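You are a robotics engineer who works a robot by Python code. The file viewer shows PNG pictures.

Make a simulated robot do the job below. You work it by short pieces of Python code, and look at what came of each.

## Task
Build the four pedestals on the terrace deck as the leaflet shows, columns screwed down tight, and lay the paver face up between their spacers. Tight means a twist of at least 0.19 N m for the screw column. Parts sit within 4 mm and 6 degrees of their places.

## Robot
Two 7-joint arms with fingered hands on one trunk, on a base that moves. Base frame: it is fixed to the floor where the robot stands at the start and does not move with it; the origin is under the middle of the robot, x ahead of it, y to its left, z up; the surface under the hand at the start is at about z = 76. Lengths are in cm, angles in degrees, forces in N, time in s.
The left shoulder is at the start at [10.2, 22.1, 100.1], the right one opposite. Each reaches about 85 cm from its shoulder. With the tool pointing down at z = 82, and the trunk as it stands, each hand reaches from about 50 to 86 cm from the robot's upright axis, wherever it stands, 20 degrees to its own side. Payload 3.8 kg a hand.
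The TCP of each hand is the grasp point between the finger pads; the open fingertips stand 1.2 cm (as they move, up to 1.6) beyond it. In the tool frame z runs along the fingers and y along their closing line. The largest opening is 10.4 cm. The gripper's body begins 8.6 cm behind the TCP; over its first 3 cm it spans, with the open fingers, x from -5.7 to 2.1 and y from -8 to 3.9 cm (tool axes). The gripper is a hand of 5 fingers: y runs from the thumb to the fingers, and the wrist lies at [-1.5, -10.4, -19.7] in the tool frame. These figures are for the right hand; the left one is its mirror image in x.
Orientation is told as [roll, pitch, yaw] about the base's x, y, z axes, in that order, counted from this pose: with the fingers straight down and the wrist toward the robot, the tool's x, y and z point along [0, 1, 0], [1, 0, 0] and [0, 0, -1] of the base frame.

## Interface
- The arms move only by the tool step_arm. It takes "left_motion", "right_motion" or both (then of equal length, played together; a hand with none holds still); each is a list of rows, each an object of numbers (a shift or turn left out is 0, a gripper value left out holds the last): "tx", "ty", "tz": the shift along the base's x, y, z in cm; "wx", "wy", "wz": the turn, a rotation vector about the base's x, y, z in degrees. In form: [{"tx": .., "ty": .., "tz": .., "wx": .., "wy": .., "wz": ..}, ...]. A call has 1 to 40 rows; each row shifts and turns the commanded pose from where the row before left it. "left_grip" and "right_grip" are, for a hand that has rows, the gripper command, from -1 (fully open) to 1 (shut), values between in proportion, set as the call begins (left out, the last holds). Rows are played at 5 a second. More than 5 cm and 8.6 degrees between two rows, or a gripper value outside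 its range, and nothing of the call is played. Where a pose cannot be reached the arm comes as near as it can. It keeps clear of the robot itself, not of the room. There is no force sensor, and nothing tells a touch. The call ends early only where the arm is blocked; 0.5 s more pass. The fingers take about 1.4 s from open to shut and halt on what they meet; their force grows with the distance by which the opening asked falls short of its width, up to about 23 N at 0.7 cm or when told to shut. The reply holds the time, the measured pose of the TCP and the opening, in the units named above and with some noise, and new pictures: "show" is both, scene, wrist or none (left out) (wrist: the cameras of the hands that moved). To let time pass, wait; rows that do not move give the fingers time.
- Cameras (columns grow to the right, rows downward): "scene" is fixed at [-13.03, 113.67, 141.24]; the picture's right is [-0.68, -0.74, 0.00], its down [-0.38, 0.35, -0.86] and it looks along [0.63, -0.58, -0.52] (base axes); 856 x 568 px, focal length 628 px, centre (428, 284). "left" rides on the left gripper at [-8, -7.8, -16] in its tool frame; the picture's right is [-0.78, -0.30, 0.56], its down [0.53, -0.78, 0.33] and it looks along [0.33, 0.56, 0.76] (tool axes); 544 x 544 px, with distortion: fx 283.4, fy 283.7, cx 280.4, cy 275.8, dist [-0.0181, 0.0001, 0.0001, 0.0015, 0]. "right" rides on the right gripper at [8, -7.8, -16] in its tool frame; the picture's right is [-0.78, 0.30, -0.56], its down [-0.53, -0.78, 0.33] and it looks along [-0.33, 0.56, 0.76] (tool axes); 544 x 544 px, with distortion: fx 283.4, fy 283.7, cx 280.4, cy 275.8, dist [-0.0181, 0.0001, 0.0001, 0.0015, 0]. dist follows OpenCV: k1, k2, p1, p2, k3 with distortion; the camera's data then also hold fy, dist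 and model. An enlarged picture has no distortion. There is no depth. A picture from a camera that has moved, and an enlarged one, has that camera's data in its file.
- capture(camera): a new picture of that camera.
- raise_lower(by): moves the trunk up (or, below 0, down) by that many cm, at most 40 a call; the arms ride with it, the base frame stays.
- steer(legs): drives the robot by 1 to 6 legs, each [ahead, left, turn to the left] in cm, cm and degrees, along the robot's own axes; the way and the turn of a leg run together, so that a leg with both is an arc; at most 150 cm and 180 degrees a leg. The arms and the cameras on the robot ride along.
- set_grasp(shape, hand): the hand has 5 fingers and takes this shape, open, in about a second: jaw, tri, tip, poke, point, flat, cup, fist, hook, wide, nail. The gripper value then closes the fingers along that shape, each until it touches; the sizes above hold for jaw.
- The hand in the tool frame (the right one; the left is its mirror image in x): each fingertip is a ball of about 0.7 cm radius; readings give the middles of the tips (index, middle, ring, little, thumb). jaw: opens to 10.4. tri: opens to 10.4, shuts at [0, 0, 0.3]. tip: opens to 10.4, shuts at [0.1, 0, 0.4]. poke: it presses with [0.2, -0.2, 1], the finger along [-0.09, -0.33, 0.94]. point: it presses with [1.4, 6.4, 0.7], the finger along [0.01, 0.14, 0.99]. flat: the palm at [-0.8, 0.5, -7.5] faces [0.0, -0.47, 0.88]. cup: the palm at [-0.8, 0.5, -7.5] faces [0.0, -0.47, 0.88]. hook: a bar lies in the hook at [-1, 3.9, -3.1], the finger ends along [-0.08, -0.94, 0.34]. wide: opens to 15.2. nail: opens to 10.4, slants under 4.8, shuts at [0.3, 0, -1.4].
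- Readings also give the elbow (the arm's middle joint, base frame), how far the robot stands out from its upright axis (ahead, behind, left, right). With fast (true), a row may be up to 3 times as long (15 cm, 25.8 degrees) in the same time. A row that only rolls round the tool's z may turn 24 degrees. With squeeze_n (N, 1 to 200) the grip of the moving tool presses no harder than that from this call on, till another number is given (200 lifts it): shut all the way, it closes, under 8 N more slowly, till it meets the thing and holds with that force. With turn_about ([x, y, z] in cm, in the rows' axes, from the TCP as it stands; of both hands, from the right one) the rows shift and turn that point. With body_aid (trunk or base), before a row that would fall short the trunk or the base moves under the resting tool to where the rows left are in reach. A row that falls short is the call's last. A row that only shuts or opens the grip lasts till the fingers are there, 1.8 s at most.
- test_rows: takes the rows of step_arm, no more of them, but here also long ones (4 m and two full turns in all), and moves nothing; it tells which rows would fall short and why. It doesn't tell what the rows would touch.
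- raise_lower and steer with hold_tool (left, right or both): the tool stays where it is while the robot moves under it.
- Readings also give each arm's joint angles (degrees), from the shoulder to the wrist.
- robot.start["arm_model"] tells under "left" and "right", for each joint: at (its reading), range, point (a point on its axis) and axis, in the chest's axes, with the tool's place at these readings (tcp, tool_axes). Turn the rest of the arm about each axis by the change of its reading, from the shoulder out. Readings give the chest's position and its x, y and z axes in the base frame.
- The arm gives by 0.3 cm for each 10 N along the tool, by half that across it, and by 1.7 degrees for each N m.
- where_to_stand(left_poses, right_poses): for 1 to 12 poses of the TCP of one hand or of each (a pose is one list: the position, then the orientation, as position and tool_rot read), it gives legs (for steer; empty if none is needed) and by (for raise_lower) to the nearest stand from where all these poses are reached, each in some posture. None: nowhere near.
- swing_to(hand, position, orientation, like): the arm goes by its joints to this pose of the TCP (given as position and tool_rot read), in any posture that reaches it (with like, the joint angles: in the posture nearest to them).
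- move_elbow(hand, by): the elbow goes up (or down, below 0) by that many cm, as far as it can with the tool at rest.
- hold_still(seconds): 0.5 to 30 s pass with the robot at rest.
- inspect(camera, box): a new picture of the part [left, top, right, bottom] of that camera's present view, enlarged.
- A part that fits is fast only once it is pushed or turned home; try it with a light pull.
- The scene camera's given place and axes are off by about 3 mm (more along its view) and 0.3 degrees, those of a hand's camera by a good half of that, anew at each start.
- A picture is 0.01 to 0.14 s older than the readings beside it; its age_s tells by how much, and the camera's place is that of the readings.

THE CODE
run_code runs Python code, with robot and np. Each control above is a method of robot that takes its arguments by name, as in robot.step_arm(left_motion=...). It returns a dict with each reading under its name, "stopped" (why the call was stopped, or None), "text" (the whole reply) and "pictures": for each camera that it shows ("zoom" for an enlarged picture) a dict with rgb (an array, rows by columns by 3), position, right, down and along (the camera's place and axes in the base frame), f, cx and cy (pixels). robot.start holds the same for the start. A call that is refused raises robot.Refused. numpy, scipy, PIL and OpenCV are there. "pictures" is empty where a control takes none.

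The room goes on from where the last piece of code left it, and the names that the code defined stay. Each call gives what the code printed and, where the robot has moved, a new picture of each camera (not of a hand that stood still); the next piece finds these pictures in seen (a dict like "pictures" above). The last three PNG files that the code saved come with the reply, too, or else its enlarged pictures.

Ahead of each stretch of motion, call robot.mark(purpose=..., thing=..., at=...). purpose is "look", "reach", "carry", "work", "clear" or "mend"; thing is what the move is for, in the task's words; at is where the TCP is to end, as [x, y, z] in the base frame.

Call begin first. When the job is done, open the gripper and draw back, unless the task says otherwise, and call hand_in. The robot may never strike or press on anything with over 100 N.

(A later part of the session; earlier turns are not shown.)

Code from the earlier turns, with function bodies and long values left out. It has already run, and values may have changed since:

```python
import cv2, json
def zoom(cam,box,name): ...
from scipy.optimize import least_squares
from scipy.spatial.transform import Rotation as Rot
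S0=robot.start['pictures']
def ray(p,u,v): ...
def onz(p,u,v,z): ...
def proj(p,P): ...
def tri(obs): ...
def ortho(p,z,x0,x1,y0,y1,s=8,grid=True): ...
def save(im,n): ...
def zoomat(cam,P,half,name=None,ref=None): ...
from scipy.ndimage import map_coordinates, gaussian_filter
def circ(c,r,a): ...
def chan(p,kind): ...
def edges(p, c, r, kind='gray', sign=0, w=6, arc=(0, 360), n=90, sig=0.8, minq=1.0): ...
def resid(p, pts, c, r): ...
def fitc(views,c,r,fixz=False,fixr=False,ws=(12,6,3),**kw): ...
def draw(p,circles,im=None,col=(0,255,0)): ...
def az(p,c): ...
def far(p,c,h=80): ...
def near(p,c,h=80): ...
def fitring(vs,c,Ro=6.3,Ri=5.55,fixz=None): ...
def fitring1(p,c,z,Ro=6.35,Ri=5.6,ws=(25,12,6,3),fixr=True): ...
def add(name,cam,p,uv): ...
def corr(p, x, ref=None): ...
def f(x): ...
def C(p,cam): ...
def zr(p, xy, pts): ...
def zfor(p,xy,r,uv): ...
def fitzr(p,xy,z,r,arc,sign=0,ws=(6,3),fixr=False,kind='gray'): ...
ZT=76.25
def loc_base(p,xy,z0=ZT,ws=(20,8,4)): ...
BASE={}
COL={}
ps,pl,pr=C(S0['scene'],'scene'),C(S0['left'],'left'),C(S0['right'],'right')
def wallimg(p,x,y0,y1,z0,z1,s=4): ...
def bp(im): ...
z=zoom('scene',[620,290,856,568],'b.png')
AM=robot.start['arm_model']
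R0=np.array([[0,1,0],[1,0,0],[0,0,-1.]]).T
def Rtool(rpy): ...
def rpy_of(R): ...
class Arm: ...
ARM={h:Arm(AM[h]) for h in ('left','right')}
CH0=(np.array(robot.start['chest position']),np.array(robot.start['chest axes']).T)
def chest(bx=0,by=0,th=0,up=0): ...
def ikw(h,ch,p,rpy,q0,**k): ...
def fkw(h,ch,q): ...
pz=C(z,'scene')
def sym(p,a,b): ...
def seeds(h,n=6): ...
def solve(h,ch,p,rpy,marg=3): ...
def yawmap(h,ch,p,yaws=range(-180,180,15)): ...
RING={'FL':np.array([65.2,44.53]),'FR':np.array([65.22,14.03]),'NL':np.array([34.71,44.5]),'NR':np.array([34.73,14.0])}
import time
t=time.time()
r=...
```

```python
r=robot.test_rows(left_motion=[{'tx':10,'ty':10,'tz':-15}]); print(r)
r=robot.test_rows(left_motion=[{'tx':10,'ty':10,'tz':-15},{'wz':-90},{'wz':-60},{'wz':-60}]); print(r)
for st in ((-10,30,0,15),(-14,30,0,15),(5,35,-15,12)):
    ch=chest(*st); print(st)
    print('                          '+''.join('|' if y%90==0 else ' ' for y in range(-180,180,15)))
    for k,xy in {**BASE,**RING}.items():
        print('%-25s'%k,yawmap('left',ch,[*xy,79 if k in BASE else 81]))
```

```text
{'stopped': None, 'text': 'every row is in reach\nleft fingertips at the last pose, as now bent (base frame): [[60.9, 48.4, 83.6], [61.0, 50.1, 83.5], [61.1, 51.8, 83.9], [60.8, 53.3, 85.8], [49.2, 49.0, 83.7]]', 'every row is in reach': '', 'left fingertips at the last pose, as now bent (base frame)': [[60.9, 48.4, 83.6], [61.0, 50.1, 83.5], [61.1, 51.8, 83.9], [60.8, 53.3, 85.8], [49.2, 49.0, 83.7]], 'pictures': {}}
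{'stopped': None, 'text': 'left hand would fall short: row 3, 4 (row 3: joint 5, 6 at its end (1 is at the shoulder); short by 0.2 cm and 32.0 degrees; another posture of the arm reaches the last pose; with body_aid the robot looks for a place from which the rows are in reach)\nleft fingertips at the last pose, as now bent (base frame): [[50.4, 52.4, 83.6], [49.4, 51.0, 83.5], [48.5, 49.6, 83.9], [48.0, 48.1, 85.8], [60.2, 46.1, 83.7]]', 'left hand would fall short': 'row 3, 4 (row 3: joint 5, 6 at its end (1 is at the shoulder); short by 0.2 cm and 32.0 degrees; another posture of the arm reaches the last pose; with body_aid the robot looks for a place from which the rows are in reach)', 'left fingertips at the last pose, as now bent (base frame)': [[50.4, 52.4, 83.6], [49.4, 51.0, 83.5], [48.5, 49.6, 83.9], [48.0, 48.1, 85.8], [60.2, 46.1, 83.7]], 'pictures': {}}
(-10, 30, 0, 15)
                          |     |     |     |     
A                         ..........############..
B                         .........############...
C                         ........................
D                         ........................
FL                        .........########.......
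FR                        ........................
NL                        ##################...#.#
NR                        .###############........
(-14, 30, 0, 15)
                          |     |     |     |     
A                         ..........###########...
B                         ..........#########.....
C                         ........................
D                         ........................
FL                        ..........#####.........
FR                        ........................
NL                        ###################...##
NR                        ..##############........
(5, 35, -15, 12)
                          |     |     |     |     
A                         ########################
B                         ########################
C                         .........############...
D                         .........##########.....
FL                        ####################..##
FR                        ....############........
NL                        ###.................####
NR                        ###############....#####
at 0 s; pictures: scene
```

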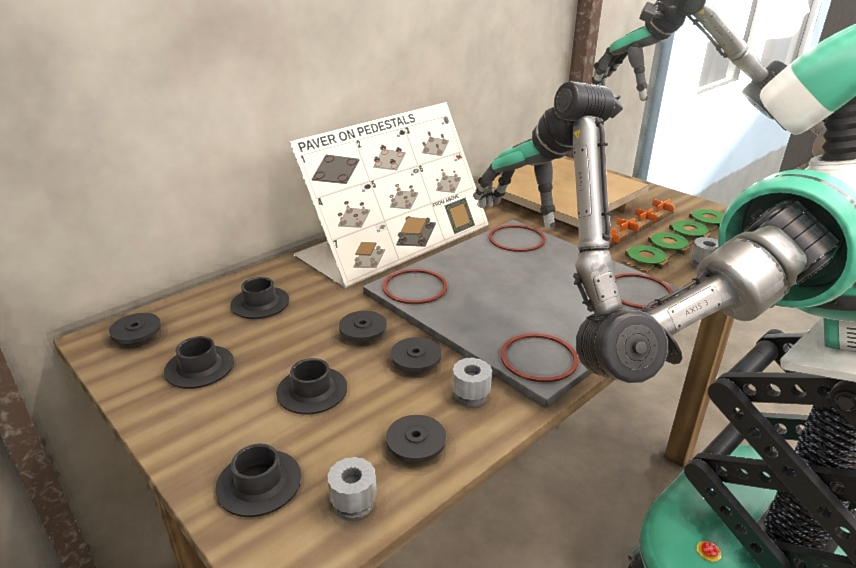

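```python
ST=dict(robot.start); LOG=[]
def upd(r):
    for k,v in r.items():
        if k not in ('pictures',): ST[k]=v
    if r.get('stopped'): print('STOPPED:',r['stopped'], r['text'][:600])
    return r
def pose(h): return np.array(ST[h+'_position'],float),Rtool(ST[h+'_tool_rot'])
def chnow(): return (np.array(ST['chest position']),np.array(ST['chest axes']).T)
def show(h=None):
    for hh in ([h] if h else ['left','right']):
        print(hh,ST[hh+'_position'],ST[hh+'_tool_rot'],'open',ST[hh+'_opening'],'q',ST[hh+'_joint angles'],'elbow',ST[hh+'_elbow'])
    print('base',ST['robot x, y, heading'],'chest',ST['chest position'],'t',ST['clock'])
def path(p0,R0_,wps,v=4.5,w=8.0,blend=4.0,n=None,ease=1.5):
    # wps: list of (pos, rpy or matrix or None); rounded corners, eased ends; gives poses
    P=[np.array(p0,float)];Rs=[R0_]
    for p,r in wps:
        P.append(np.array(p,float)); Rs.append(Rs[-1] if r is None else (np.array(r) if np.ndim(r)==2 else Rtool(r)))
    m=len(P)-1; L=[max(np.linalg.norm(P[i+1]-P[i]),1e-6) for i in range(m)]
    rv=[Rot.from_matrix(Rs[i+1]@Rs[i].T).as_rotvec() for i in range(m)]
    def lin(u):
        i=min(int(u),m-1);f=u-i
        return P[i]+f*(P[i+1]-P[i]),Rot.from_rotvec(rv[i]*f).as_matrix()@Rs[i]
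    U=np.linspace(0,m,60*m+1);D=[]
    for u in U:
        p,R=lin(u);k=int(round(u))
        if 0<k<m and blend>0:
            a=min(blend/L[k-1],.5);b=min(blend/L[k],.5)
            if -a<u-k<b:
                t=.5*(u-k+a)/a if u<k else .5+.5*(u-k)/b
                p=(1-t)**2*lin(k-a)[0]+2*t*(1-t)*P[k]+t*t*lin(k+b)[0]
        D.append((p,R))
    c=[0]
    for (pa,Ra),(pb,Rb) in zip(D,D[1:]):
        c.append(c[-1]+max(np.linalg.norm(pb-pa)/v,np.degrees(Rot.from_matrix(Rb@Ra.T).magnitude())/w,1e-9))
    c=np.array(c);N=n or max(1,int(np.ceil(c[-1]+(ease if c[-1]>1 else 0))))
    e=min(ease,N/2) if N-c[-1]>=min(ease,N/2)-1e-9 else max(N-c[-1],1e-6)
    if ease==0:e=1e-6
    def prof(t):
        vm=1/(N-e)
        if t<e: return vm*t*t/(2*e)
        if t>N-e: return 1-vm*(N-t)**2/(2*e)
        return vm*(t-e/2)
    out=[]
    for t in range(1,N+1):
        x=np.interp(prof(t)*c[-1],c,np.arange(len(c)));i=min(int(x),len(c)-2);f=x-i
        out.append((D[i][0]*(1-f)+D[i+1][0]*f,Rot.from_rotvec(Rot.from_matrix(D[i+1][1]@D[i][1].T).as_rotvec()*f).as_matrix()@D[i][1]))
    return out
def torows(p0,R0_,poses):
    rows=[]
    for p,R in poses:
        d=p-p0;w=np.degrees(Rot.from_matrix(R@R0_.T).as_rotvec())
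        rows.append(dict(zip(('tx','ty','tz','wx','wy','wz'),[round(float(x),4) for x in (*d,*w)])));p0,R0_=p,R
    return rows
def mkrows(h,wps,**k):
    p,R=pose(h); return torows(p,R,path(p,R,wps,**k))
def test(**k):
    r=robot.test_rows(**k); t=r['text'].split('\n'); ok='every row is in reach' in r['text']
    if not ok: print('TEST:',[x for x in t if 'fingertips' not in x])
    return ok
def go(h,wps,grip=None,other=None,ogrip=None,sq=None,showp='none',force=False,dry=False,tail=0,**k):
    rows=mkrows(h,wps,**k); a={h+'_motion':rows}
    if other:
        oh='right' if h=='left' else 'left'
        ro=mkrows(oh,other)
        if len(ro)>len(rows): rows=mkrows(h,wps,**{**k,'n':len(ro)})
        else: ro=mkrows(oh,other,n=len(rows))
        a={h+'_motion':rows,oh+'_motion':ro}
    a={kk:v+[{'tx':0}]*tail for kk,v in a.items()}
    ok=test(**a)
    if dry: return ok
    if not ok and not force: raise RuntimeError('not reachable')
    if grip is not None: a[h+'_grip']=grip
    if ogrip is not None: a[oh+'_grip']=ogrip
    if sq is not None: a['squeeze_n']=sq
    return upd(robot.step_arm(show=showp,**a))
def grip(h,g,sq=None,n=1):
    a={h+'_motion':[{'tx':0}]*n,h+'_grip':g}
    if sq is not None: a['squeeze_n']=sq
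    return upd(robot.step_arm(**a))
def leg_to(x,y,th):
    bx,by,bt=ST['robot x, y, heading']; d=np.array([x-bx,y-by]); dt=th-bt
    a=np.radians(bt+dt/2); sc=1 if abs(dt)<1e-3 else np.radians(dt/2)/np.sin(np.radians(dt/2))
    return [round(float(sc*(d[0]*np.cos(a)+d[1]*np.sin(a))),2),round(float(sc*(-d[0]*np.sin(a)+d[1]*np.cos(a))),2),round(float(dt),2)]
robot.mark(purpose='reach',thing='base',at=[*map(float,BASE['D']),79.0])
r=upd(robot.raise_lower(by=13)); print(r['text'])
r=upd(robot.steer(legs=[leg_to(4.5,35,-15)])); print(r['text'])
```

```text
clock: 2.2
left_position: [45.11, 38.96, 111.66]
left_tool_rot: [0.0, -0.2, 0.1]
left_opening: 10.37
left_shape: jaw
left_fingertips: [[-0.58, 5.84, 0.27], [1.07, 5.92, 0.39], [2.76, 6.01, 0.02], [4.28, 5.68, -1.91], [-0.1, -5.9, 0.19]]
left_joint angles: [42.4, 66.5, 7.1, 114.7, 69.9, -103.1, 20.3]
left_elbow: [13.78, 48.67, 107.59]
right_position: [58.39, -7.72, 120.59]
right_tool_rot: [-0.1, 0.2, 0.1]
right_opening: 10.36
right_shape: jaw
right_fingertips: [[0.59, 5.81, 0.24], [-1.05, 5.95, 0.38], [-2.77, 5.91, -0.01], [-4.25, 5.76, -1.88], [0.04, -5.86, 0.19]]
right_joint angles: [116.4, 26.0, -72.9, 79.2, -107.7, 95.4, -130.2]
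right_elbow: [30.67, -32.27, 124.77]
trunk travel left (down, up): [-23.0, 22.6]
robot x, y, heading: [0.04, 0.12, 0.1]
stands out: [66.1, 33.1, 56.4, 40.0]
chest position: [1.03, 0.03, 115.57]
chest axes: [[0.9906, 0.0, -0.1365], [0.0, 1.0, 0.0], [0.1365, 0.0, 0.9906]]
clock: 4.9
left_position: [58.1, 60.91, 112.05]
left_tool_rot: [0.2, -0.3, -15.0]
left_opening: 10.37
left_shape: jaw
left_fingertips: [[-0.58, 5.84, 0.27], [1.07, 5.92, 0.39], [2.76, 6.01, 0.02], [4.28, 5.68, -1.91], [-0.1, -5.9, 0.19]]
left_joint angles: [42.5, 66.6, 7.1, 114.6, 70.1, -103.2, 20.2]
left_elbow: [30.12, 78.86, 107.9]
right_position: [58.7, 12.34, 120.87]
right_tool_rot: [0.0, 0.1, -14.9]
right_opening: 10.36
right_shape: jaw
right_fingertips: [[0.59, 5.81, 0.24], [-1.05, 5.95, 0.38], [-2.77, 5.91, -0.01], [-4.25, 5.76, -1.88], [0.04, -5.86, 0.19]]
right_joint angles: [116.6, 26.0, -72.8, 79.2, -107.7, 95.5, -130.2]
right_elbow: [25.5, -4.46, 124.98]
trunk travel left (down, up): [-22.9, 22.7]
robot x, y, heading: [4.59, 35.28, -15.0]
stands out: [65.9, 34.6, 56.3, 40.1]
chest position: [5.33, 34.58, 115.69]
chest axes: [[0.9572, -0.2558, -0.1358], [0.2583, 0.9661, 0.0012], [0.1309, -0.0362, 0.9907]]
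at 5 s; pictures: scene, right, left
```

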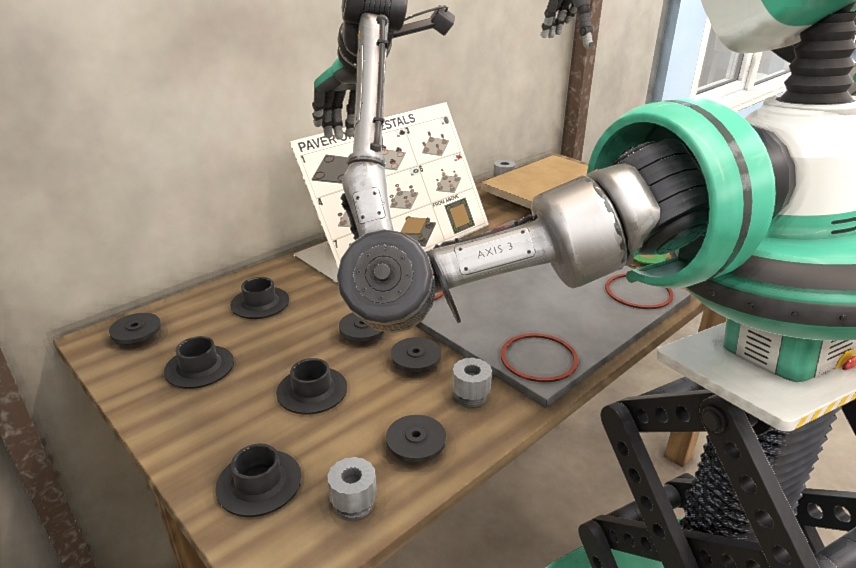

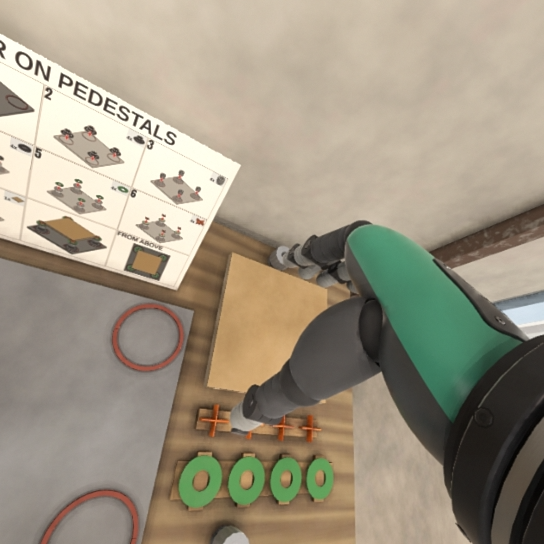

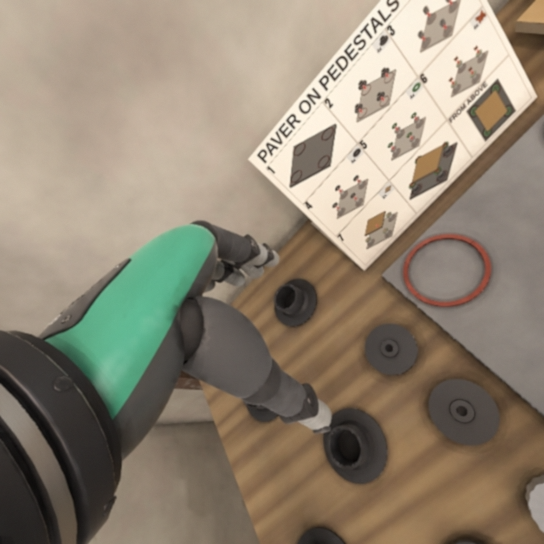

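```python
def chest(bx=0,by=0,th=0,up=0):
    p=np.radians(max(0,18.94-0.855*up)); Rz=Rot.from_euler('z',th,degrees=True).as_matrix()
    return Rz@np.array([-2.92+28.9*np.sin(p),0,74.05+up+28.9*np.cos(p)])+[bx,by,0],Rz@Rot.from_euler('y',p).as_matrix()
print(chest(4.59,35.28,-15,12.9)[0],ST['chest position'])
ch=chnow()
print('                          '+''.join('|' if y%90==0 else ' ' for y in range(-180,180,15)))
for k,xy in {**BASE,**RING}.items():
    if k in('C','D','FL','FR'): print('%-25s'%k,yawmap('left',ch,[*xy,79 if k in BASE else 81]))
for k,y in (('D',0),('C',15),('FR',-45)):
    xy={**BASE,**RING}[k]; print(k,go('left',[([*xy,79 if k in BASE else 81],[0,0,y])],dry=True))
def snap(cam,P,rad,name=None):
    # enlarged, corrected picture round the point P, rad cm to each side
    p=robot.capture(camera=cam)['pictures'][cam]
    d=(np.array(P)-p['position'])@p['along']; half=max(p['f']*rad/d,p['rgb'].shape[0]/12)
    z=zoomat(cam,P,half,name,ref=p); return C(z,cam)
for cam,k in (('left','FL'),('right','FR'),('scene','NR'),('scene','NL'),('right','NR')):
    p=snap(cam,[*RING[k],78.25],9); print(cam,k,RING[k],fitring1(p,RING[k],78.27,Ro=6.28,Ri=5.58,fixr=False))
p=snap('left',[*BASE['D'],78],9);print(BASE['D'],loc_base(p,BASE['D']))
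p=snap('left',[*BASE['B'],78],9);print(BASE['B'],loc_base(p,BASE['B']))
p=snap('right',[*COL['C3'],81.36],5);print(COL['C3'],fitc([p],[*COL['C3'],81.36],3,fixz=True,sign=-1))
pS=C(seen['scene'],'scene')
Rz=Rot.from_euler('z',-15,degrees=True).as_matrix(); o,d=ray(pS,616,418); o2=Rz.T@(o-[4.59,35.28,0]); d2=Rz.T@d; q=o2+d2*(11.7-o2[1])/d2[1]; print('bar',q,Rz@q+[4.59,35.28,0])
p=snap('scene',[72,-12,80],24,'a.png')
```

```text
[  5.61  35.01 115.57] [5.33, 34.58, 115.69]
                          |     |     |     |     
C                         ...........########.....
D                         ............####........
FL                        ..####################..
FR                        ......########..........
D True
C True
FR True
left FL [65.2  44.53] (array([65.35, 44.53, 78.27]), array([6.29, 5.58]), np.float64(0.08), 90)
right FR [65.22 14.03] (array([65.07, 14.04, 78.27]), array([6.27, 5.57]), np.float64(0.1), 90)
scene NR [34.73 14.  ] (array([34.78, 13.97, 78.27]), array([6.27, 5.59]), np.float64(0.07), 67)
scene NL [34.71 44.5 ] (array([34.73, 44.46, 78.27]), array([6.27, 5.59]), np.float64(0.09), 90)
right NR [34.73 14.  ] (array([34.63, 14.01, 78.27]), array([6.27, 5.57]), np.float64(0.1), 57)
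[82.88 68.45] (array([82.56, 68.28]), np.float64(0.86), 44)
[54.83 75.42] (array([54.81, 74.84]), np.float64(1.21), 46)
[32.29 -8.04] (array([32.07, -8.03, 81.36]), 2.9175606872961395, (1.21, 58))
bar [13.03 11.7  73.73] [20.21 43.21 73.73]
at 5 s; pictures: scene, a.png
```

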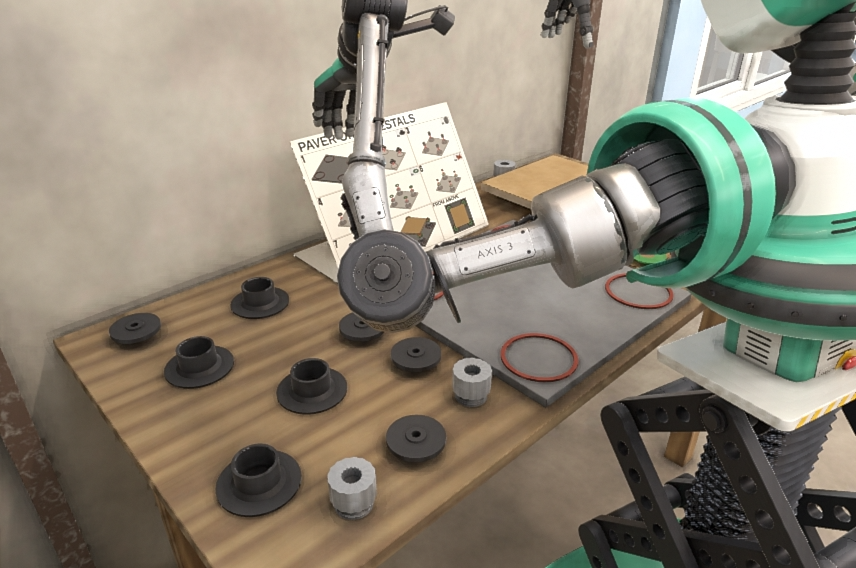

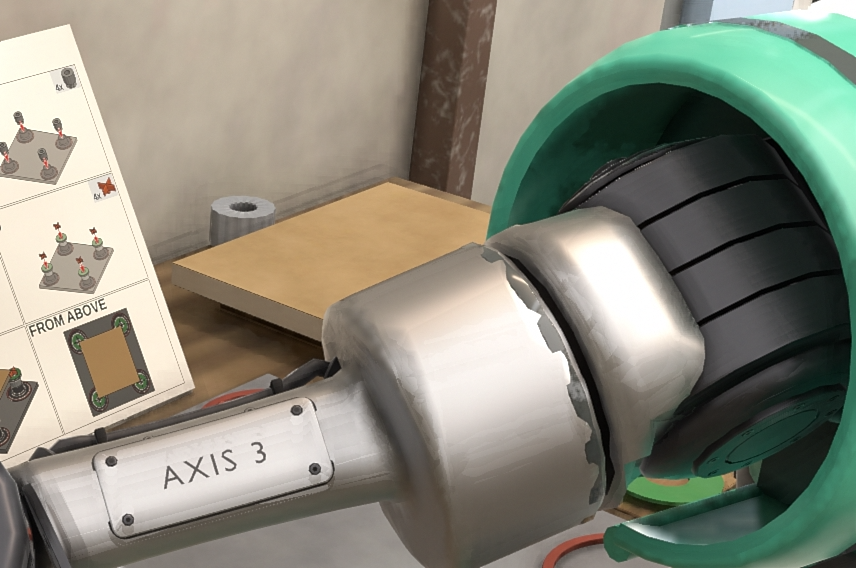

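```python
def campose(h,p,rpy):
    R=Rtool(rpy); sx=-1 if h=='left' else 1; q=dict(S0[h]); p0=np.array(robot.start[h+'_position']); Rs=Rtool(robot.start[h+'_tool_rot']); T=R@Rs.T
    q['position']=np.array(p)+T@(q['position']-p0)
    for k in('right','down','along'): q[k]=T@q[k]
    return q
q=campose('right',[50,-14,112],[0,0,35])
for k in RING: print(k,proj(q,[*RING[k],78]))
robot.mark(purpose='reach',thing='base',at=[*map(float,BASE['D']),79.0])
r=upd(robot.set_grasp(shape='tri',hand='left')); print(ST['left_fingertips'],ST['left_opening'])
D=BASE['D']
r=go('left',[([D[0]-3,D[1],93],[0,0,5]),([D[0],D[1],84.5],[0,0,10])],grip=-0.7,other=[([50,-14,112],[0,0,35])]); show(); print(ST['left_fingertips'])
```

```text
FL [[105.58  73.57]]
FR [[170.11 201.31]]
NL [[-122.49   51.67]]
NR [[-43.44 240.03]]
[[-0.86, 5.78, 0.3], [0.92, 5.88, 0.4], [2.47, -0.7, -5.22], [3.63, -0.81, -5.67], [-0.1, -5.9, 0.19]] 10.19
TEST: ['right hand would fall short: row 7, 8, 9, 10, 11 (row 7: joint 7 at its end (1 is at the shoulder); short by 2.9 cm and 5.0 degrees; another posture of the arm reaches the last pose; with body_aid the robot looks for a place from which the rows are in reach)']
Traceback (most recent call last):
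  File "code25", line 12, in <module>
    r=go('left',[([D[0]-3,D[1],93],[0,0,5]),([D[0],D[1],84.5],[0,0,10])],grip=-0.7,other=[([50,-14,112],[0,0,35])]); show(); print(ST['left_fingertips'])
  File "code23", line 72, in go
    if not ok and not force: raise RuntimeError('not reachable')
                             ^^^^^^^^^^^^^^^^^^^^^^^^^^^^^^^^^^^
RuntimeError: not reachable
at 6 s; pictures: scene
```

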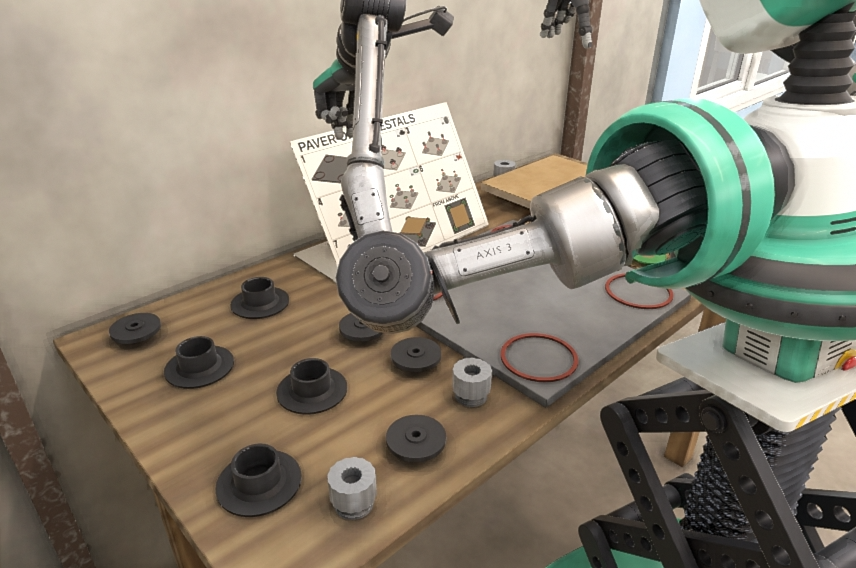

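```python
for p,rpy in (([50,-14,112],[25,0,0]),([50,-12,108],[20,0,5]),([52,-12,104],[15,0,10]),([48,-14,104],[25,-10,0])):
    q=campose('right',p,rpy)
    print(p,rpy,go('right',[(p,rpy)],dry=True),[proj(q,[*RING[k],78])[0].round() for k in RING])
```

```text
TEST: ['right hand would fall short: row 9 (row 9: joint 7 at its end (1 is at the shoulder); short by 1.3 cm and 1.0 degrees; another posture of the arm reaches the last pose; with body_aid the robot looks for a place from which the rows are in reach)']
[50, -14, 112] [25, 0, 0] False [array([  4., 225.]), array([139., 276.]), array([-159.,  365.]), array([ 20., 443.])]
TEST: ['right hand would fall short: row 7, 8 (row 7: joint 7 at its end (1 is at the shoulder); short by 1.4 cm and 1.0 degrees; another posture of the arm reaches the last pose; with body_aid the robot looks for a place from which the rows are in reach)']
[50, -12, 108] [20, 0, 5] False [array([  1., 178.]), array([143., 251.]), array([-202.,  307.]), array([ -8., 416.])]
TEST: ['right hand would fall short: row 7, 8, 9 (row 7: joint 7 at its end (1 is at the shoulder); short by 0.5 cm and 1.0 degrees; another posture of the arm reaches the last pose; with body_aid the robot looks for a place from which the rows are in reach)']
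[52, -12, 104] [15, 0, 10] False [array([-16., 127.]), array([133., 228.]), array([-281.,  240.]), array([-69., 394.])]
TEST: ['right hand would fall short: row 8, 9 (row 8: joint 7 at its end (1 is at the shoulder); short by 2.8 cm and 3.0 degrees; another posture of the arm reaches the last pose; with body_aid the robot looks for a place from which the rows are in reach)']
[48, -14, 104] [25, -10, 0] False [array([-27., 216.]), array([123., 273.]), array([-276.,  358.]), array([-54., 462.])]
at 6 s; pictures: scene
```

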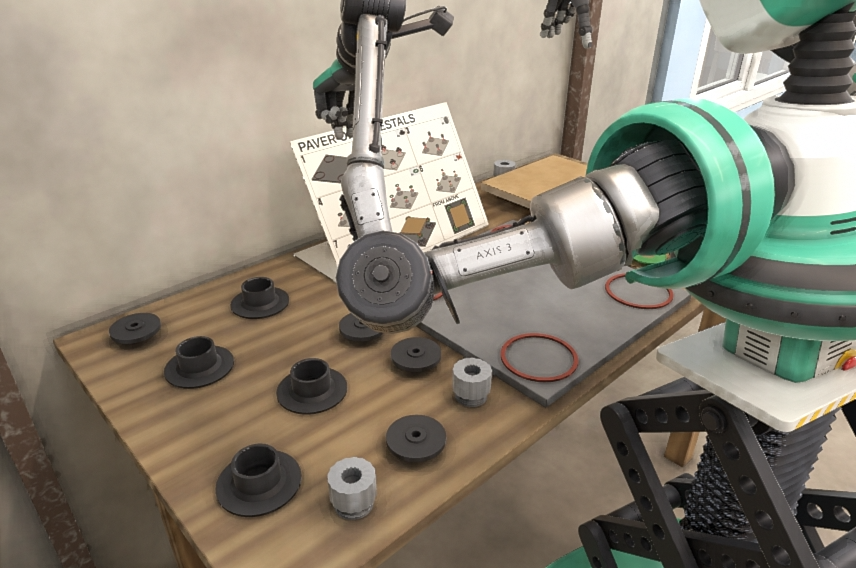

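```python
def selfmotion(h,ch,q0,step=6,n=60):
    a=ARM[h]; x0,Rx0,_,_=a.fk(np.array(q0,float)); out={}
    for sg in (1,-1):
        q=np.array(q0,float); prev=None; L=[]
        for i in range(n):
            x,Rx,P,A=a.fk(q); J=np.vstack([np.cross(A,x-P).T,20*A.T]); nv=np.linalg.svd(J)[2][-1]
            if prev is None: nv=nv*sg*np.sign(nv[2] or 1)
            elif nv@prev<0: nv=-nv
            prev=nv; qn=q+step*nv
            if (qn<a.rng[:,0]).any() or (qn>a.rng[:,1]).any(): break
            q,e=a.ik(x0,Rx0,qn,marg=0)
            if e>.1: break
            L.append(q)
        out[sg]=L
    return out[-1][::-1]+[np.array(q0,float)]+out[1]
ch=chnow()
for q in selfmotion('right',ch,ST['right_joint angles'],step=15): print(q.round(0),fkw('right',ch,q)[2][3].round(0))
print()
q=np.array(ST['right_joint angles']); p0,R_=pose('right')
for p,R in path(p0,R_,[([50,-14,112],[0,0,35])]):
    q,e=ikw('right',ch,p,rpy_of(R),q); print(q.round(0),round(e,2),fkw('right',ch,q)[2][3].round(0))
```

```text
[ 163.   10. -146.   79.  -44.   55. -141.] [ 16.   6. 141.]
[ 159.   14. -138.   79.  -53.   59. -136.] [ 17.   3. 139.]
[ 155.   19. -130.   79.  -62.   63. -133.] [ 18.   1. 138.]
[ 149.   22. -121.   79.  -71.   69. -131.] [ 19.  -1. 136.]
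[ 143.   25. -112.   79.  -79.   74. -129.] [ 20.  -2. 134.]
[ 137.   27. -102.   79.  -86.   79. -128.] [ 22.  -4. 132.]
[ 130.   28.  -92.   79.  -93.   85. -128.] [ 23.  -4. 130.]
[ 123.   27.  -83.   79. -100.   90. -129.] [ 24.  -4. 127.]
[ 117.   26.  -73.   79. -108.   96. -130.] [ 26.  -4. 125.]
[ 110.   24.  -63.   79. -115.  101. -132.] [ 27.  -4. 123.]
[ 105.   20.  -54.   79. -123.  106. -135.] [ 28.  -3. 120.]
[  99.   16.  -46.   79. -132.  110. -139.] [ 29.  -1. 118.]
[  95.   12.  -38.   79. -141.  114. -143.] [ 30.   1. 116.]

[ 116.   29.  -72.   81. -107.   94. -133.] 0.0 [ 25.  -5. 124.]
[ 113.   36.  -70.   85. -104.   91. -141.] 0.0 [ 23.  -8. 123.]
[ 110.   42.  -69.   88. -101.   88. -151.] 0.0 [ 21. -11. 121.]
[ 107.   48.  -67.   88.  -97.   86. -162.] 0.0 [ 19. -12. 120.]
[ 109.   54.  -71.   89.  -90.   81. -171.] 0.62 [ 16. -14. 120.]
[ 111.   63.  -77.   93.  -87.   76. -171.] 4.54 [ 12. -16. 119.]
[ 109.   68.  -77.   97.  -89.   74. -171.] 7.56 [  9. -16. 119.]
[ 128.   72. -100.  101.  -88.   68. -171.] 10.39 [  7. -16. 121.]
[ 130.   73. -103.  102.  -89.   66. -171.] 11.36 [  6. -16. 121.]
at 6 s; pictures: none, as the robot has not moved
```

```python
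def seeds(h,n=6):
    return list(np.array([[50,60,20,110,70,-100,20],[60,40,-30,80,90,-80,0],[100,40,-60,80,70,-90,50],[30,30,0,90,0,-60,0],[80,60,70,70,60,-80,60.]]))
q=solve('right',ch,[50,-14,106],[0,0,35]); print(q,fkw('right',ch,q)[2][3])
for qq in selfmotion('right',ch,q,step=15): print(qq.round(0),fkw('right',ch,qq)[2][3].round(0))
qc=campose('right',[50,-14,106],[0,0,35])
for k in RING: print(k,proj(qc,[*RING[k],78]))
```

```text
[ 70.19  52.45 -25.97  76.56  84.73 -94.9  -36.06] [ 14.98 -13.95 108.83]
[ 148.   56. -146.   77.  146.  -60.  -53.] [ 10. -14. 127.]
[ 142.   60. -136.   77.  139.  -63.  -49.] [ 10. -15. 125.]
[ 136.   62. -126.   77.  132.  -65.  -46.] [ 10. -15. 123.]
[ 128.   64. -115.   77.  126.  -68.  -44.] [ 10. -16. 122.]
[ 120.   66. -104.   77.  121.  -70.  -42.] [ 10. -16. 120.]
[112.  66. -92.  77. 117. -73. -40.] [ 11. -16. 119.]
[104.  66. -81.  77. 112. -76. -39.] [ 11. -16. 117.]
[ 96.  65. -70.  77. 108. -79. -38.] [ 11. -16. 116.]
[ 88.  63. -58.  77. 103. -82. -37.] [ 12. -16. 114.]
[ 81.  61. -47.  77.  97. -86. -36.] [ 13. -15. 113.]
[ 75.  57. -36.  77.  91. -90. -36.] [ 14. -15. 111.]
[ 70.  52. -26.  77.  85. -95. -36.] [ 15. -14. 109.]
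[  67.   47.  -16.   77.   77. -100.  -37.] [ 17. -13. 107.]
[  65.   41.   -8.   77.   69. -106.  -39.] [ 18. -11. 106.]
[  64.   34.    0.   77.   60. -111.  -41.] [ 20.  -9. 104.]
FL [[108.55  46.24]]
FR [[178.64 183.82]]
NL [[-145.45    8.21]]
NR [[-59.76 217.86]]
at 6 s; pictures: none, as the robot has not moved
```

```python
robot.mark(purpose='clear',thing='right hand, out of the way of the bases',at=[50,-14,106])
r=upd(robot.swing_to(hand='right',position=[50,-14,106],orientation=[0,0,35],like=[75,57,-36,77,91,-90,-36])); show()
robot.mark(purpose='reach',thing='base',at=[*map(float,BASE['D']),79.0])
r=go('left',[([D[0]-3,D[1],93],[0,0,5]),([D[0],D[1],84.5],[0,0,10])],grip=-0.7); show(); print(ST['left_fingertips'])
p=snap('left',[*D,79],9,'a.png'); print(D,loc_base(p,D))
```

```text
left [58.08, 61.01, 111.95] [0.1, -0.3, -15.0] open 10.19 q [42.3, 66.7, 7.1, 114.6, 70.1, -103.1, 20.2] elbow [30.51, 78.59, 107.95]
right [50.0, -13.92, 105.95] [-0.1, 0.0, 35.0] open 10.37 q [74.3, 56.6, -34.9, 76.6, 90.6, -90.7, -35.9] elbow [13.98, -14.63, 110.43]
base [4.59, 35.27, -15.0] chest [5.33, 34.65, 115.76] t 11.2
left [82.89, 68.4, 84.34] [0.2, 0.2, 10.0] open 8.93 q [62.5, 38.3, -22.7, 42.3, 33.1, -58.4, 12.0] elbow [39.36, 66.35, 103.72]
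right [50.05, -13.94, 105.93] [-0.2, 0.1, 35.1] open 10.37 q [74.3, 56.6, -34.9, 76.6, 90.5, -90.7, -36.0] elbow [13.98, -14.63, 110.43]
base [4.59, 35.27, -14.9] chest [5.46, 34.67, 115.72] t 13.7
[[-0.95, 5.12, 0.45], [0.94, 5.07, 0.4], [2.51, -0.66, -5.5], [3.61, -0.8, -6.24], [0.03, -5.16, 0.34]]
[82.88 68.45] (array([83.5 , 67.94]), np.float64(1.92), 29)
at 14 s; pictures: scene, right, left, a.png
```

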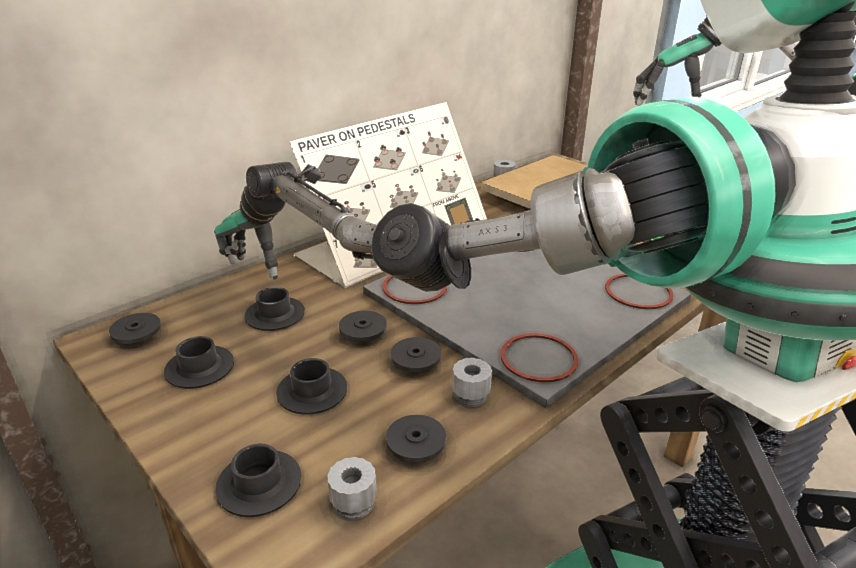

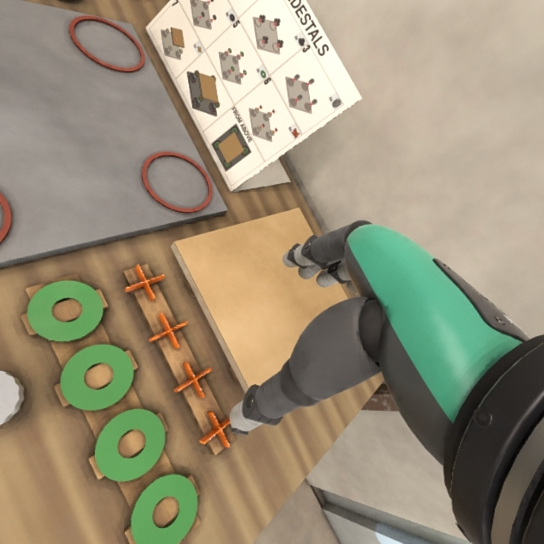

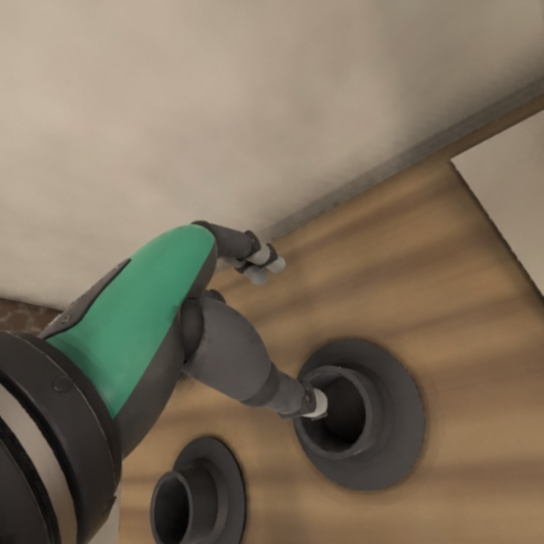

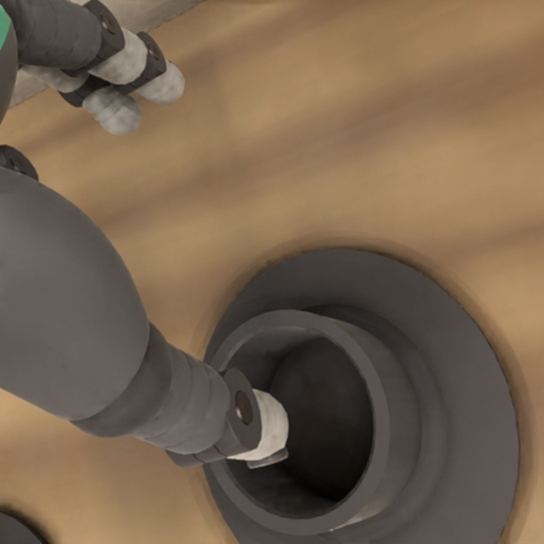

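```python
print(r['text'])
pS=C(seen['scene'],'scene'); c=onz(pS,272,294,80.25); print(c)
p=snap('scene',[c[0],c[1],78],9,'a.png'); print('scene',loc_base(p,c[:2]))
p2=snap('left',[c[0],c[1],78],9,'b.png'); print('left',loc_base(p2,c[:2]))
a=S0['scene']['rgb'].astype(int); b=seen['scene']['rgb'].astype(int)
save(np.clip(np.abs(a-b)*3,0,255).astype(np.uint8),'c.png')
```

```text
clock: 13.7
left_position: [82.89, 68.4, 84.34]
left_tool_rot: [0.2, 0.2, 10.0]
left_opening: 8.93
left_shape: tri
left_fingertips: [[-0.95, 5.12, 0.45], [0.94, 5.07, 0.4], [2.51, -0.66, -5.5], [3.61, -0.8, -6.24], [0.03, -5.16, 0.34]]
left_joint angles: [62.5, 38.3, -22.7, 42.3, 33.1, -58.4, 12.0]
left_elbow: [39.36, 66.35, 103.72]
right_position: [50.05, -13.94, 105.93]
right_tool_rot: [-0.2, 0.1, 35.1]
right_opening: 10.37
right_shape: jaw
right_fingertips: [[0.59, 5.81, 0.24], [-1.05, 5.95, 0.38], [-2.77, 5.91, -0.01], [-4.25, 5.76, -1.88], [0.04, -5.86, 0.19]]
right_joint angles: [74.3, 56.6, -34.9, 76.6, 90.5, -90.7, -36.0]
right_elbow: [13.98, -14.63, 110.43]
left joints allow a turn about the tool's z of: [20.0, -40.0]
trunk travel left (down, up): [-22.9, 22.7]
robot x, y, heading: [4.59, 35.27, -14.9]
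stands out: [73.8, 34.6, 59.2, 52.3]
chest position: [5.46, 34.67, 115.72]
chest axes: [[0.9573, -0.2556, -0.1352], [0.258, 0.9662, 0.0001], [0.1306, -0.035, 0.9908]]
[78.1  68.15 80.25]
scene (array([78.89, 68.09]), np.float64(1.18), 21)
left (array([78.08, 68.03]), np.float64(1.03), 22)
at 14 s; pictures: a.png, b.png, c.png
```

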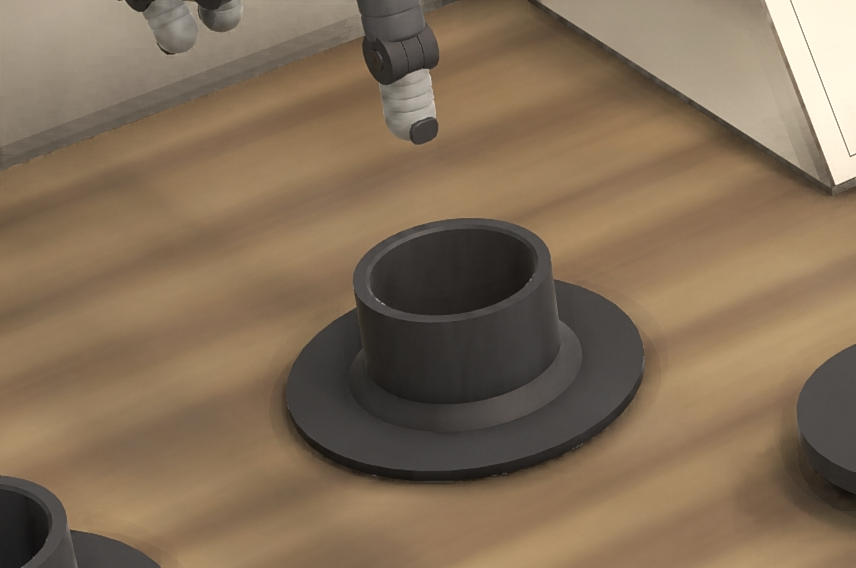

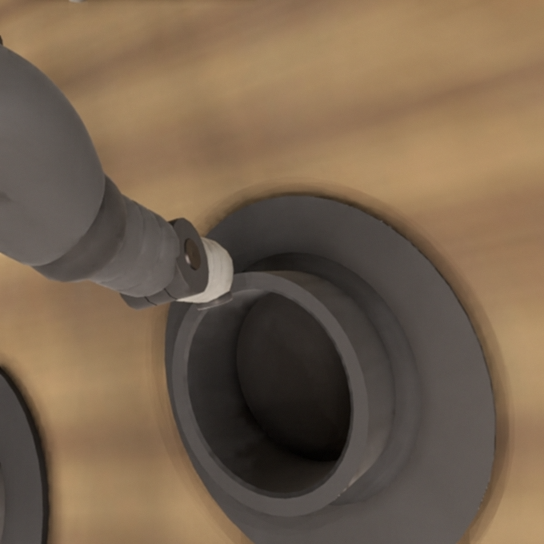

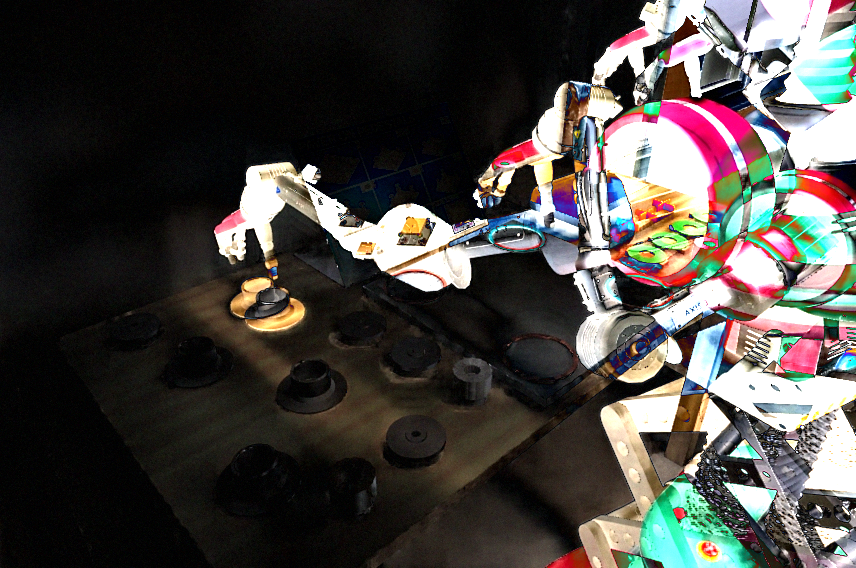

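```python
def locate(p,model,xy,z0,span=1.5,ws=(5,3),fitz=False,vis=None,mask=None,minq=0.6):
    # model: (dz, r, (a0,a1) from the far direction, sign, kind); coarse search, then edge fit
    xy=np.array(xy[:2],float); a0=az(p,[*xy,z0]); H,W=p['rgb'].shape[:2]
    G={}
    for kind in set(m[4] for m in model):
        I=chan(p,kind); I=np.log(I+15)*60 if kind=='gray' else I
        G[kind]=np.gradient(gaussian_filter(I,2.0))
    if span>0:
        pts=[];meta=[]
        for dz,r,arc,sg,kind in model:
            a=np.radians(a0+np.arange(arc[0],arc[1],6.)); P=circ([*xy,z0+dz],r,a)
            uv=proj(p,P); t=proj(p,circ([*xy,z0+dz],r,a+.01))-uv; o=proj(p,circ([*xy,z0+dz],r*1.02,a))-uv
            n=np.stack([t[:,1],-t[:,0]],1); n/=np.linalg.norm(n,axis=1)[:,None]; n*=np.sign((n*o).sum(1))[:,None]
            meta.append((P,n,sg,kind))
        g=np.arange(-span,span+.01,0.06); DX,DY=np.meshgrid(g,g); dd=np.stack([DX.ravel(),DY.ravel(),0*DX.ravel()],1); sc=np.zeros(len(dd))
        for P,n,sg,kind in meta:
            uv=proj(p,(P[None]+dd[:,None]).reshape(-1,3)); gy,gx=G[kind]
            v=(map_coordinates(gx,[uv[:,1],uv[:,0]],order=1).reshape(len(dd),-1)*n[:,0]+map_coordinates(gy,[uv[:,1],uv[:,0]],order=1).reshape(len(dd),-1)*n[:,1])
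            v=np.abs(v) if sg==0 else v*sg
            sc+=np.tanh(np.clip(v,0,None)/2).sum(1)
        xy=xy+dd[np.argmax(sc),:2]
    z=z0
    for w in ws:
        E=[]
        for dz,r,arc,sg,kind in model:
            e=edges(p,np.array([*xy,z+dz]),r,kind,sg,w,(a0+arc[0],a0+arc[1]),int((arc[1]-arc[0])/3),minq=minq)
            if mask is not None and len(e): e=e[~mask[e[:,1].astype(int),e[:,0].astype(int)]]
            if len(e)>3: E.append((e,dz,r))
        f=lambda x:np.concatenate([resid(p,e,np.array([x[0],x[1],(x[2] if fitz else z0)+dz]),r) for e,dz,r in E]+[[(x[2]-z0)*.01]])
        s=least_squares(f,[*xy,z],loss='cauchy',f_scale=.7); xy=s.x[:2]; z=s.x[2] if fitz else z0
    if vis:
        im=p['rgb'].copy()
        for e,dz,r in E:
            for u,v in e: cv2.circle(im,(int(u),int(v)),2,(255,255,0),-1)
        draw(p,[([*xy,z+m[0]],m[1]) for m in model],im); save(im,vis)
    return np.array([*xy,z]),round(float(np.median(np.abs(s.fun))),2),int((np.abs(s.fun)<1.5).sum())
M_BASE=[(0.3,5.5,(30,100),1,'gray'),(0.3,5.5,(-100,-30),1,'gray'),(4.0,2.98,(-80,80),0,'gray'),(4.0,2.98,(100,260),0,'gray'),(0.3,5.5,(110,250),0,'gray')]
M_RING=[(0,6.28,(-88,88),-1,'red'),(0,5.58,(92,268),1,'red')]
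print(locate(p,M_BASE,[78.1,68.1],ZT,vis='a.png'),locate(p2,M_BASE,[78.1,68.1],ZT,vis='b.png'))
print(locate(p,M_BASE,[78.1,68.1],ZT,fitz=True),locate(p2,M_BASE,[78.1,68.1],ZT,fitz=True))
```

```text
(array([76.86, 69.25, 76.25]), 1.07, 48) (array([76.62, 68.5 , 76.25]), 0.99, 51)
(array([76.33, 69.54, 76.66]), 1.07, 50) (array([76.63, 68.52, 76.19]), 1.17, 48)
at 14 s; pictures: a.png, b.png
```

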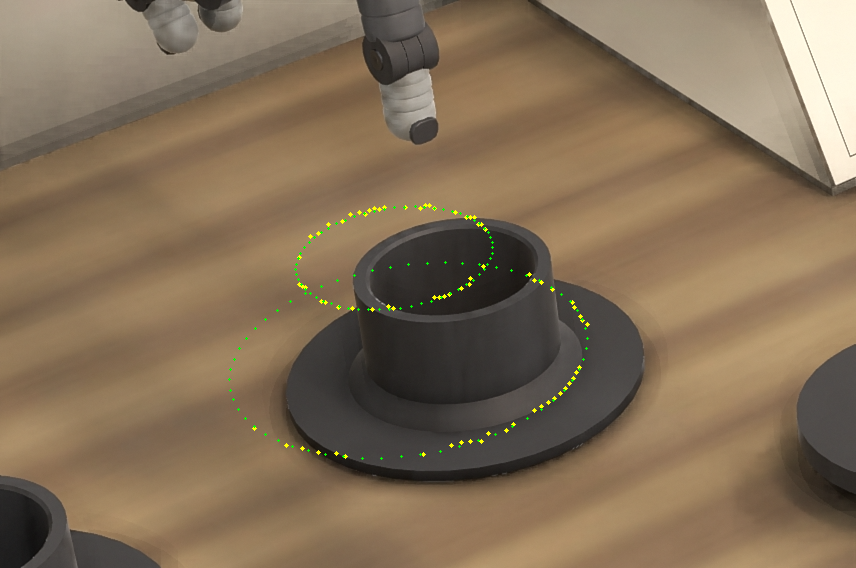

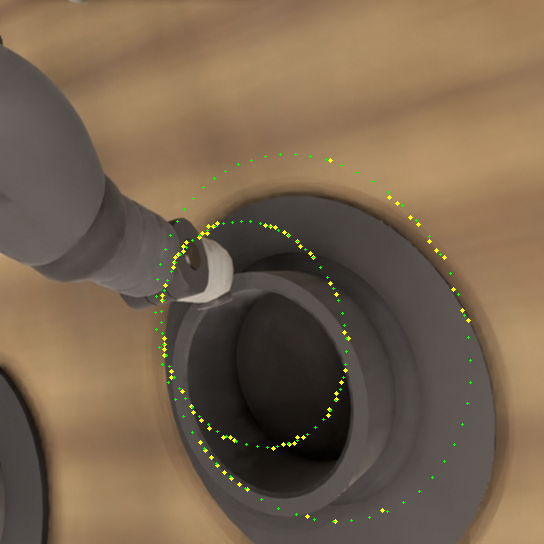

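```python
pS=C(robot.capture(camera='scene')['pictures']['scene'],'scene'); save(pS['rgb'],'c.png')
c=onz(p,453,270,80.25); print(c)
p=snap('scene',[c[0],c[1],78],9); print(locate(p,M_BASE,c,ZT,vis='a.png'))
p2=snap('left',[c[0],c[1],78],9); print(locate(p2,M_BASE,c,ZT,vis='b.png'))
```

```text
[74.96 68.33 80.25]
(array([75.08, 68.3 , 76.25]), 0.25, 189)
(array([75.11, 68.43, 76.25]), 0.48, 150)
at 14 s; pictures: c.png, a.png, b.png
```

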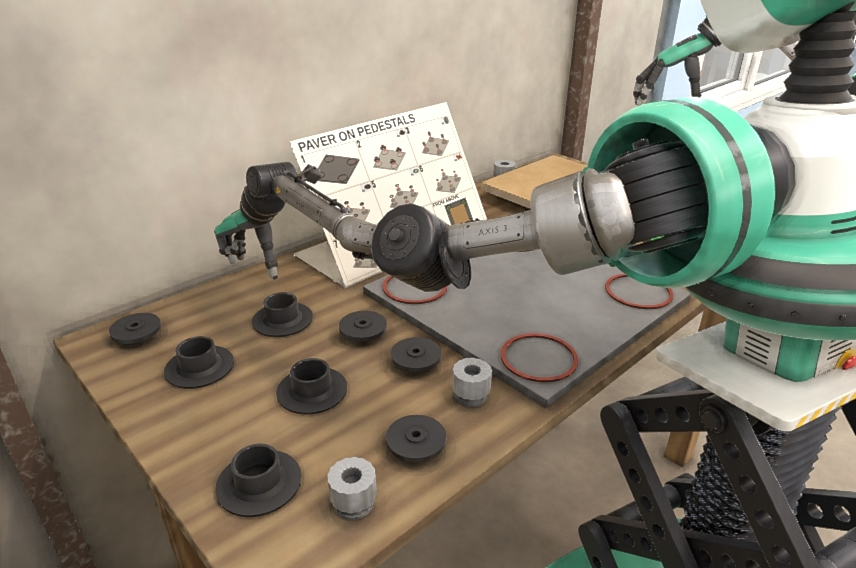

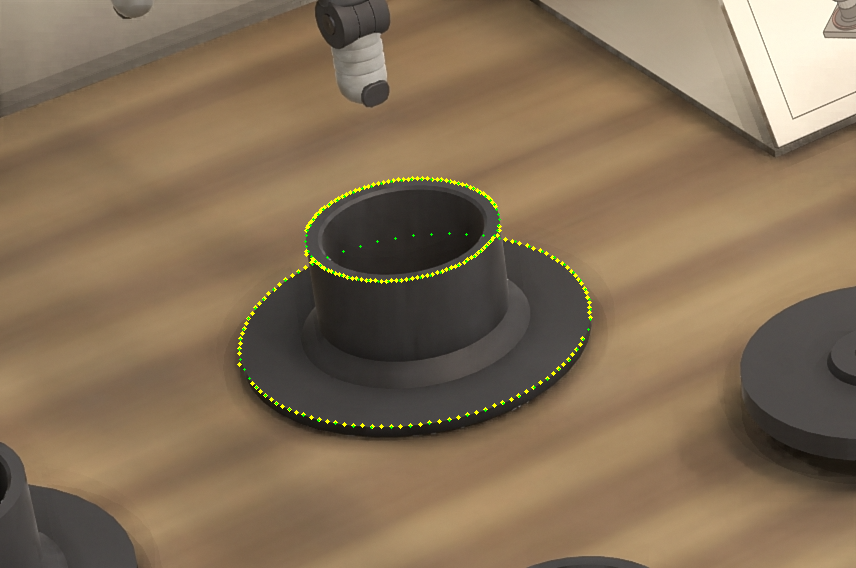

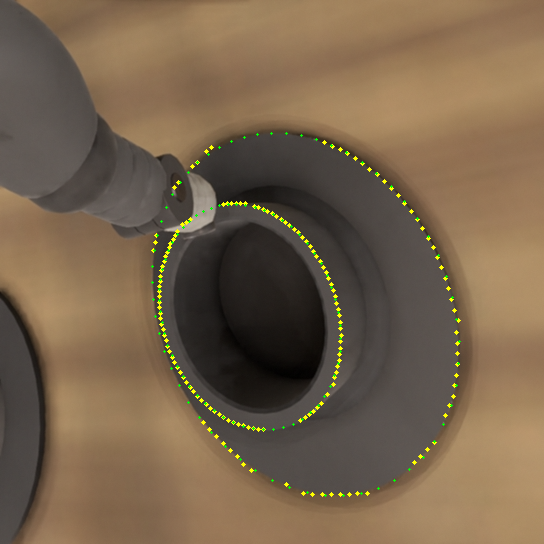

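```python
D=np.array([75.09,68.36])
robot.mark(purpose='reach',thing='base',at=[75.1,68.4,79.1])
r=go('left',[([*D,84.0],[0,0,5]),([*D,79.1],[0,0,5])],blend=2,v=3.5); show('left')
p2=snap('left',[*D,78],8); print(locate(p2,M_BASE,D,ZT,vis='a.png'))
r=grip('left',1,sq=14); show('left'); print(ST['left_fingertips'])
p2=snap('left',[*D,78],8); print(locate(p2,M_BASE,D,ZT,vis='b.png'))
```

```text
left [75.0, 68.51, 79.25] [-0.3, -0.1, 5.0] open 8.93 q [35.2, 48.7, -15.5, 70.7, 39.5, -57.6, 18.2] elbow [31.6, 72.52, 99.06]
base [4.59, 35.27, -14.9] chest [5.42, 34.69, 115.72] t 15.6
(array([75.1 , 68.34, 76.25]), 0.48, 107)
left [75.03, 68.5, 79.27] [-0.3, -0.1, 5.0] open 5.49 q [35.2, 48.7, -15.5, 70.7, 39.5, -57.6, 18.2] elbow [31.6, 72.52, 99.06]
base [4.59, 35.27, -15.0] chest [5.45, 34.68, 115.72] t 17.7
[[-0.93, 2.9, 0.47], [0.89, 2.98, 0.42], [2.51, -0.66, -5.5], [3.61, -0.8, -6.24], [-0.06, -4.1, 0.32]]
(array([74.88, 68.31, 76.25]), 0.78, 107)
at 18 s; pictures: scene, left, a.png, b.png
```

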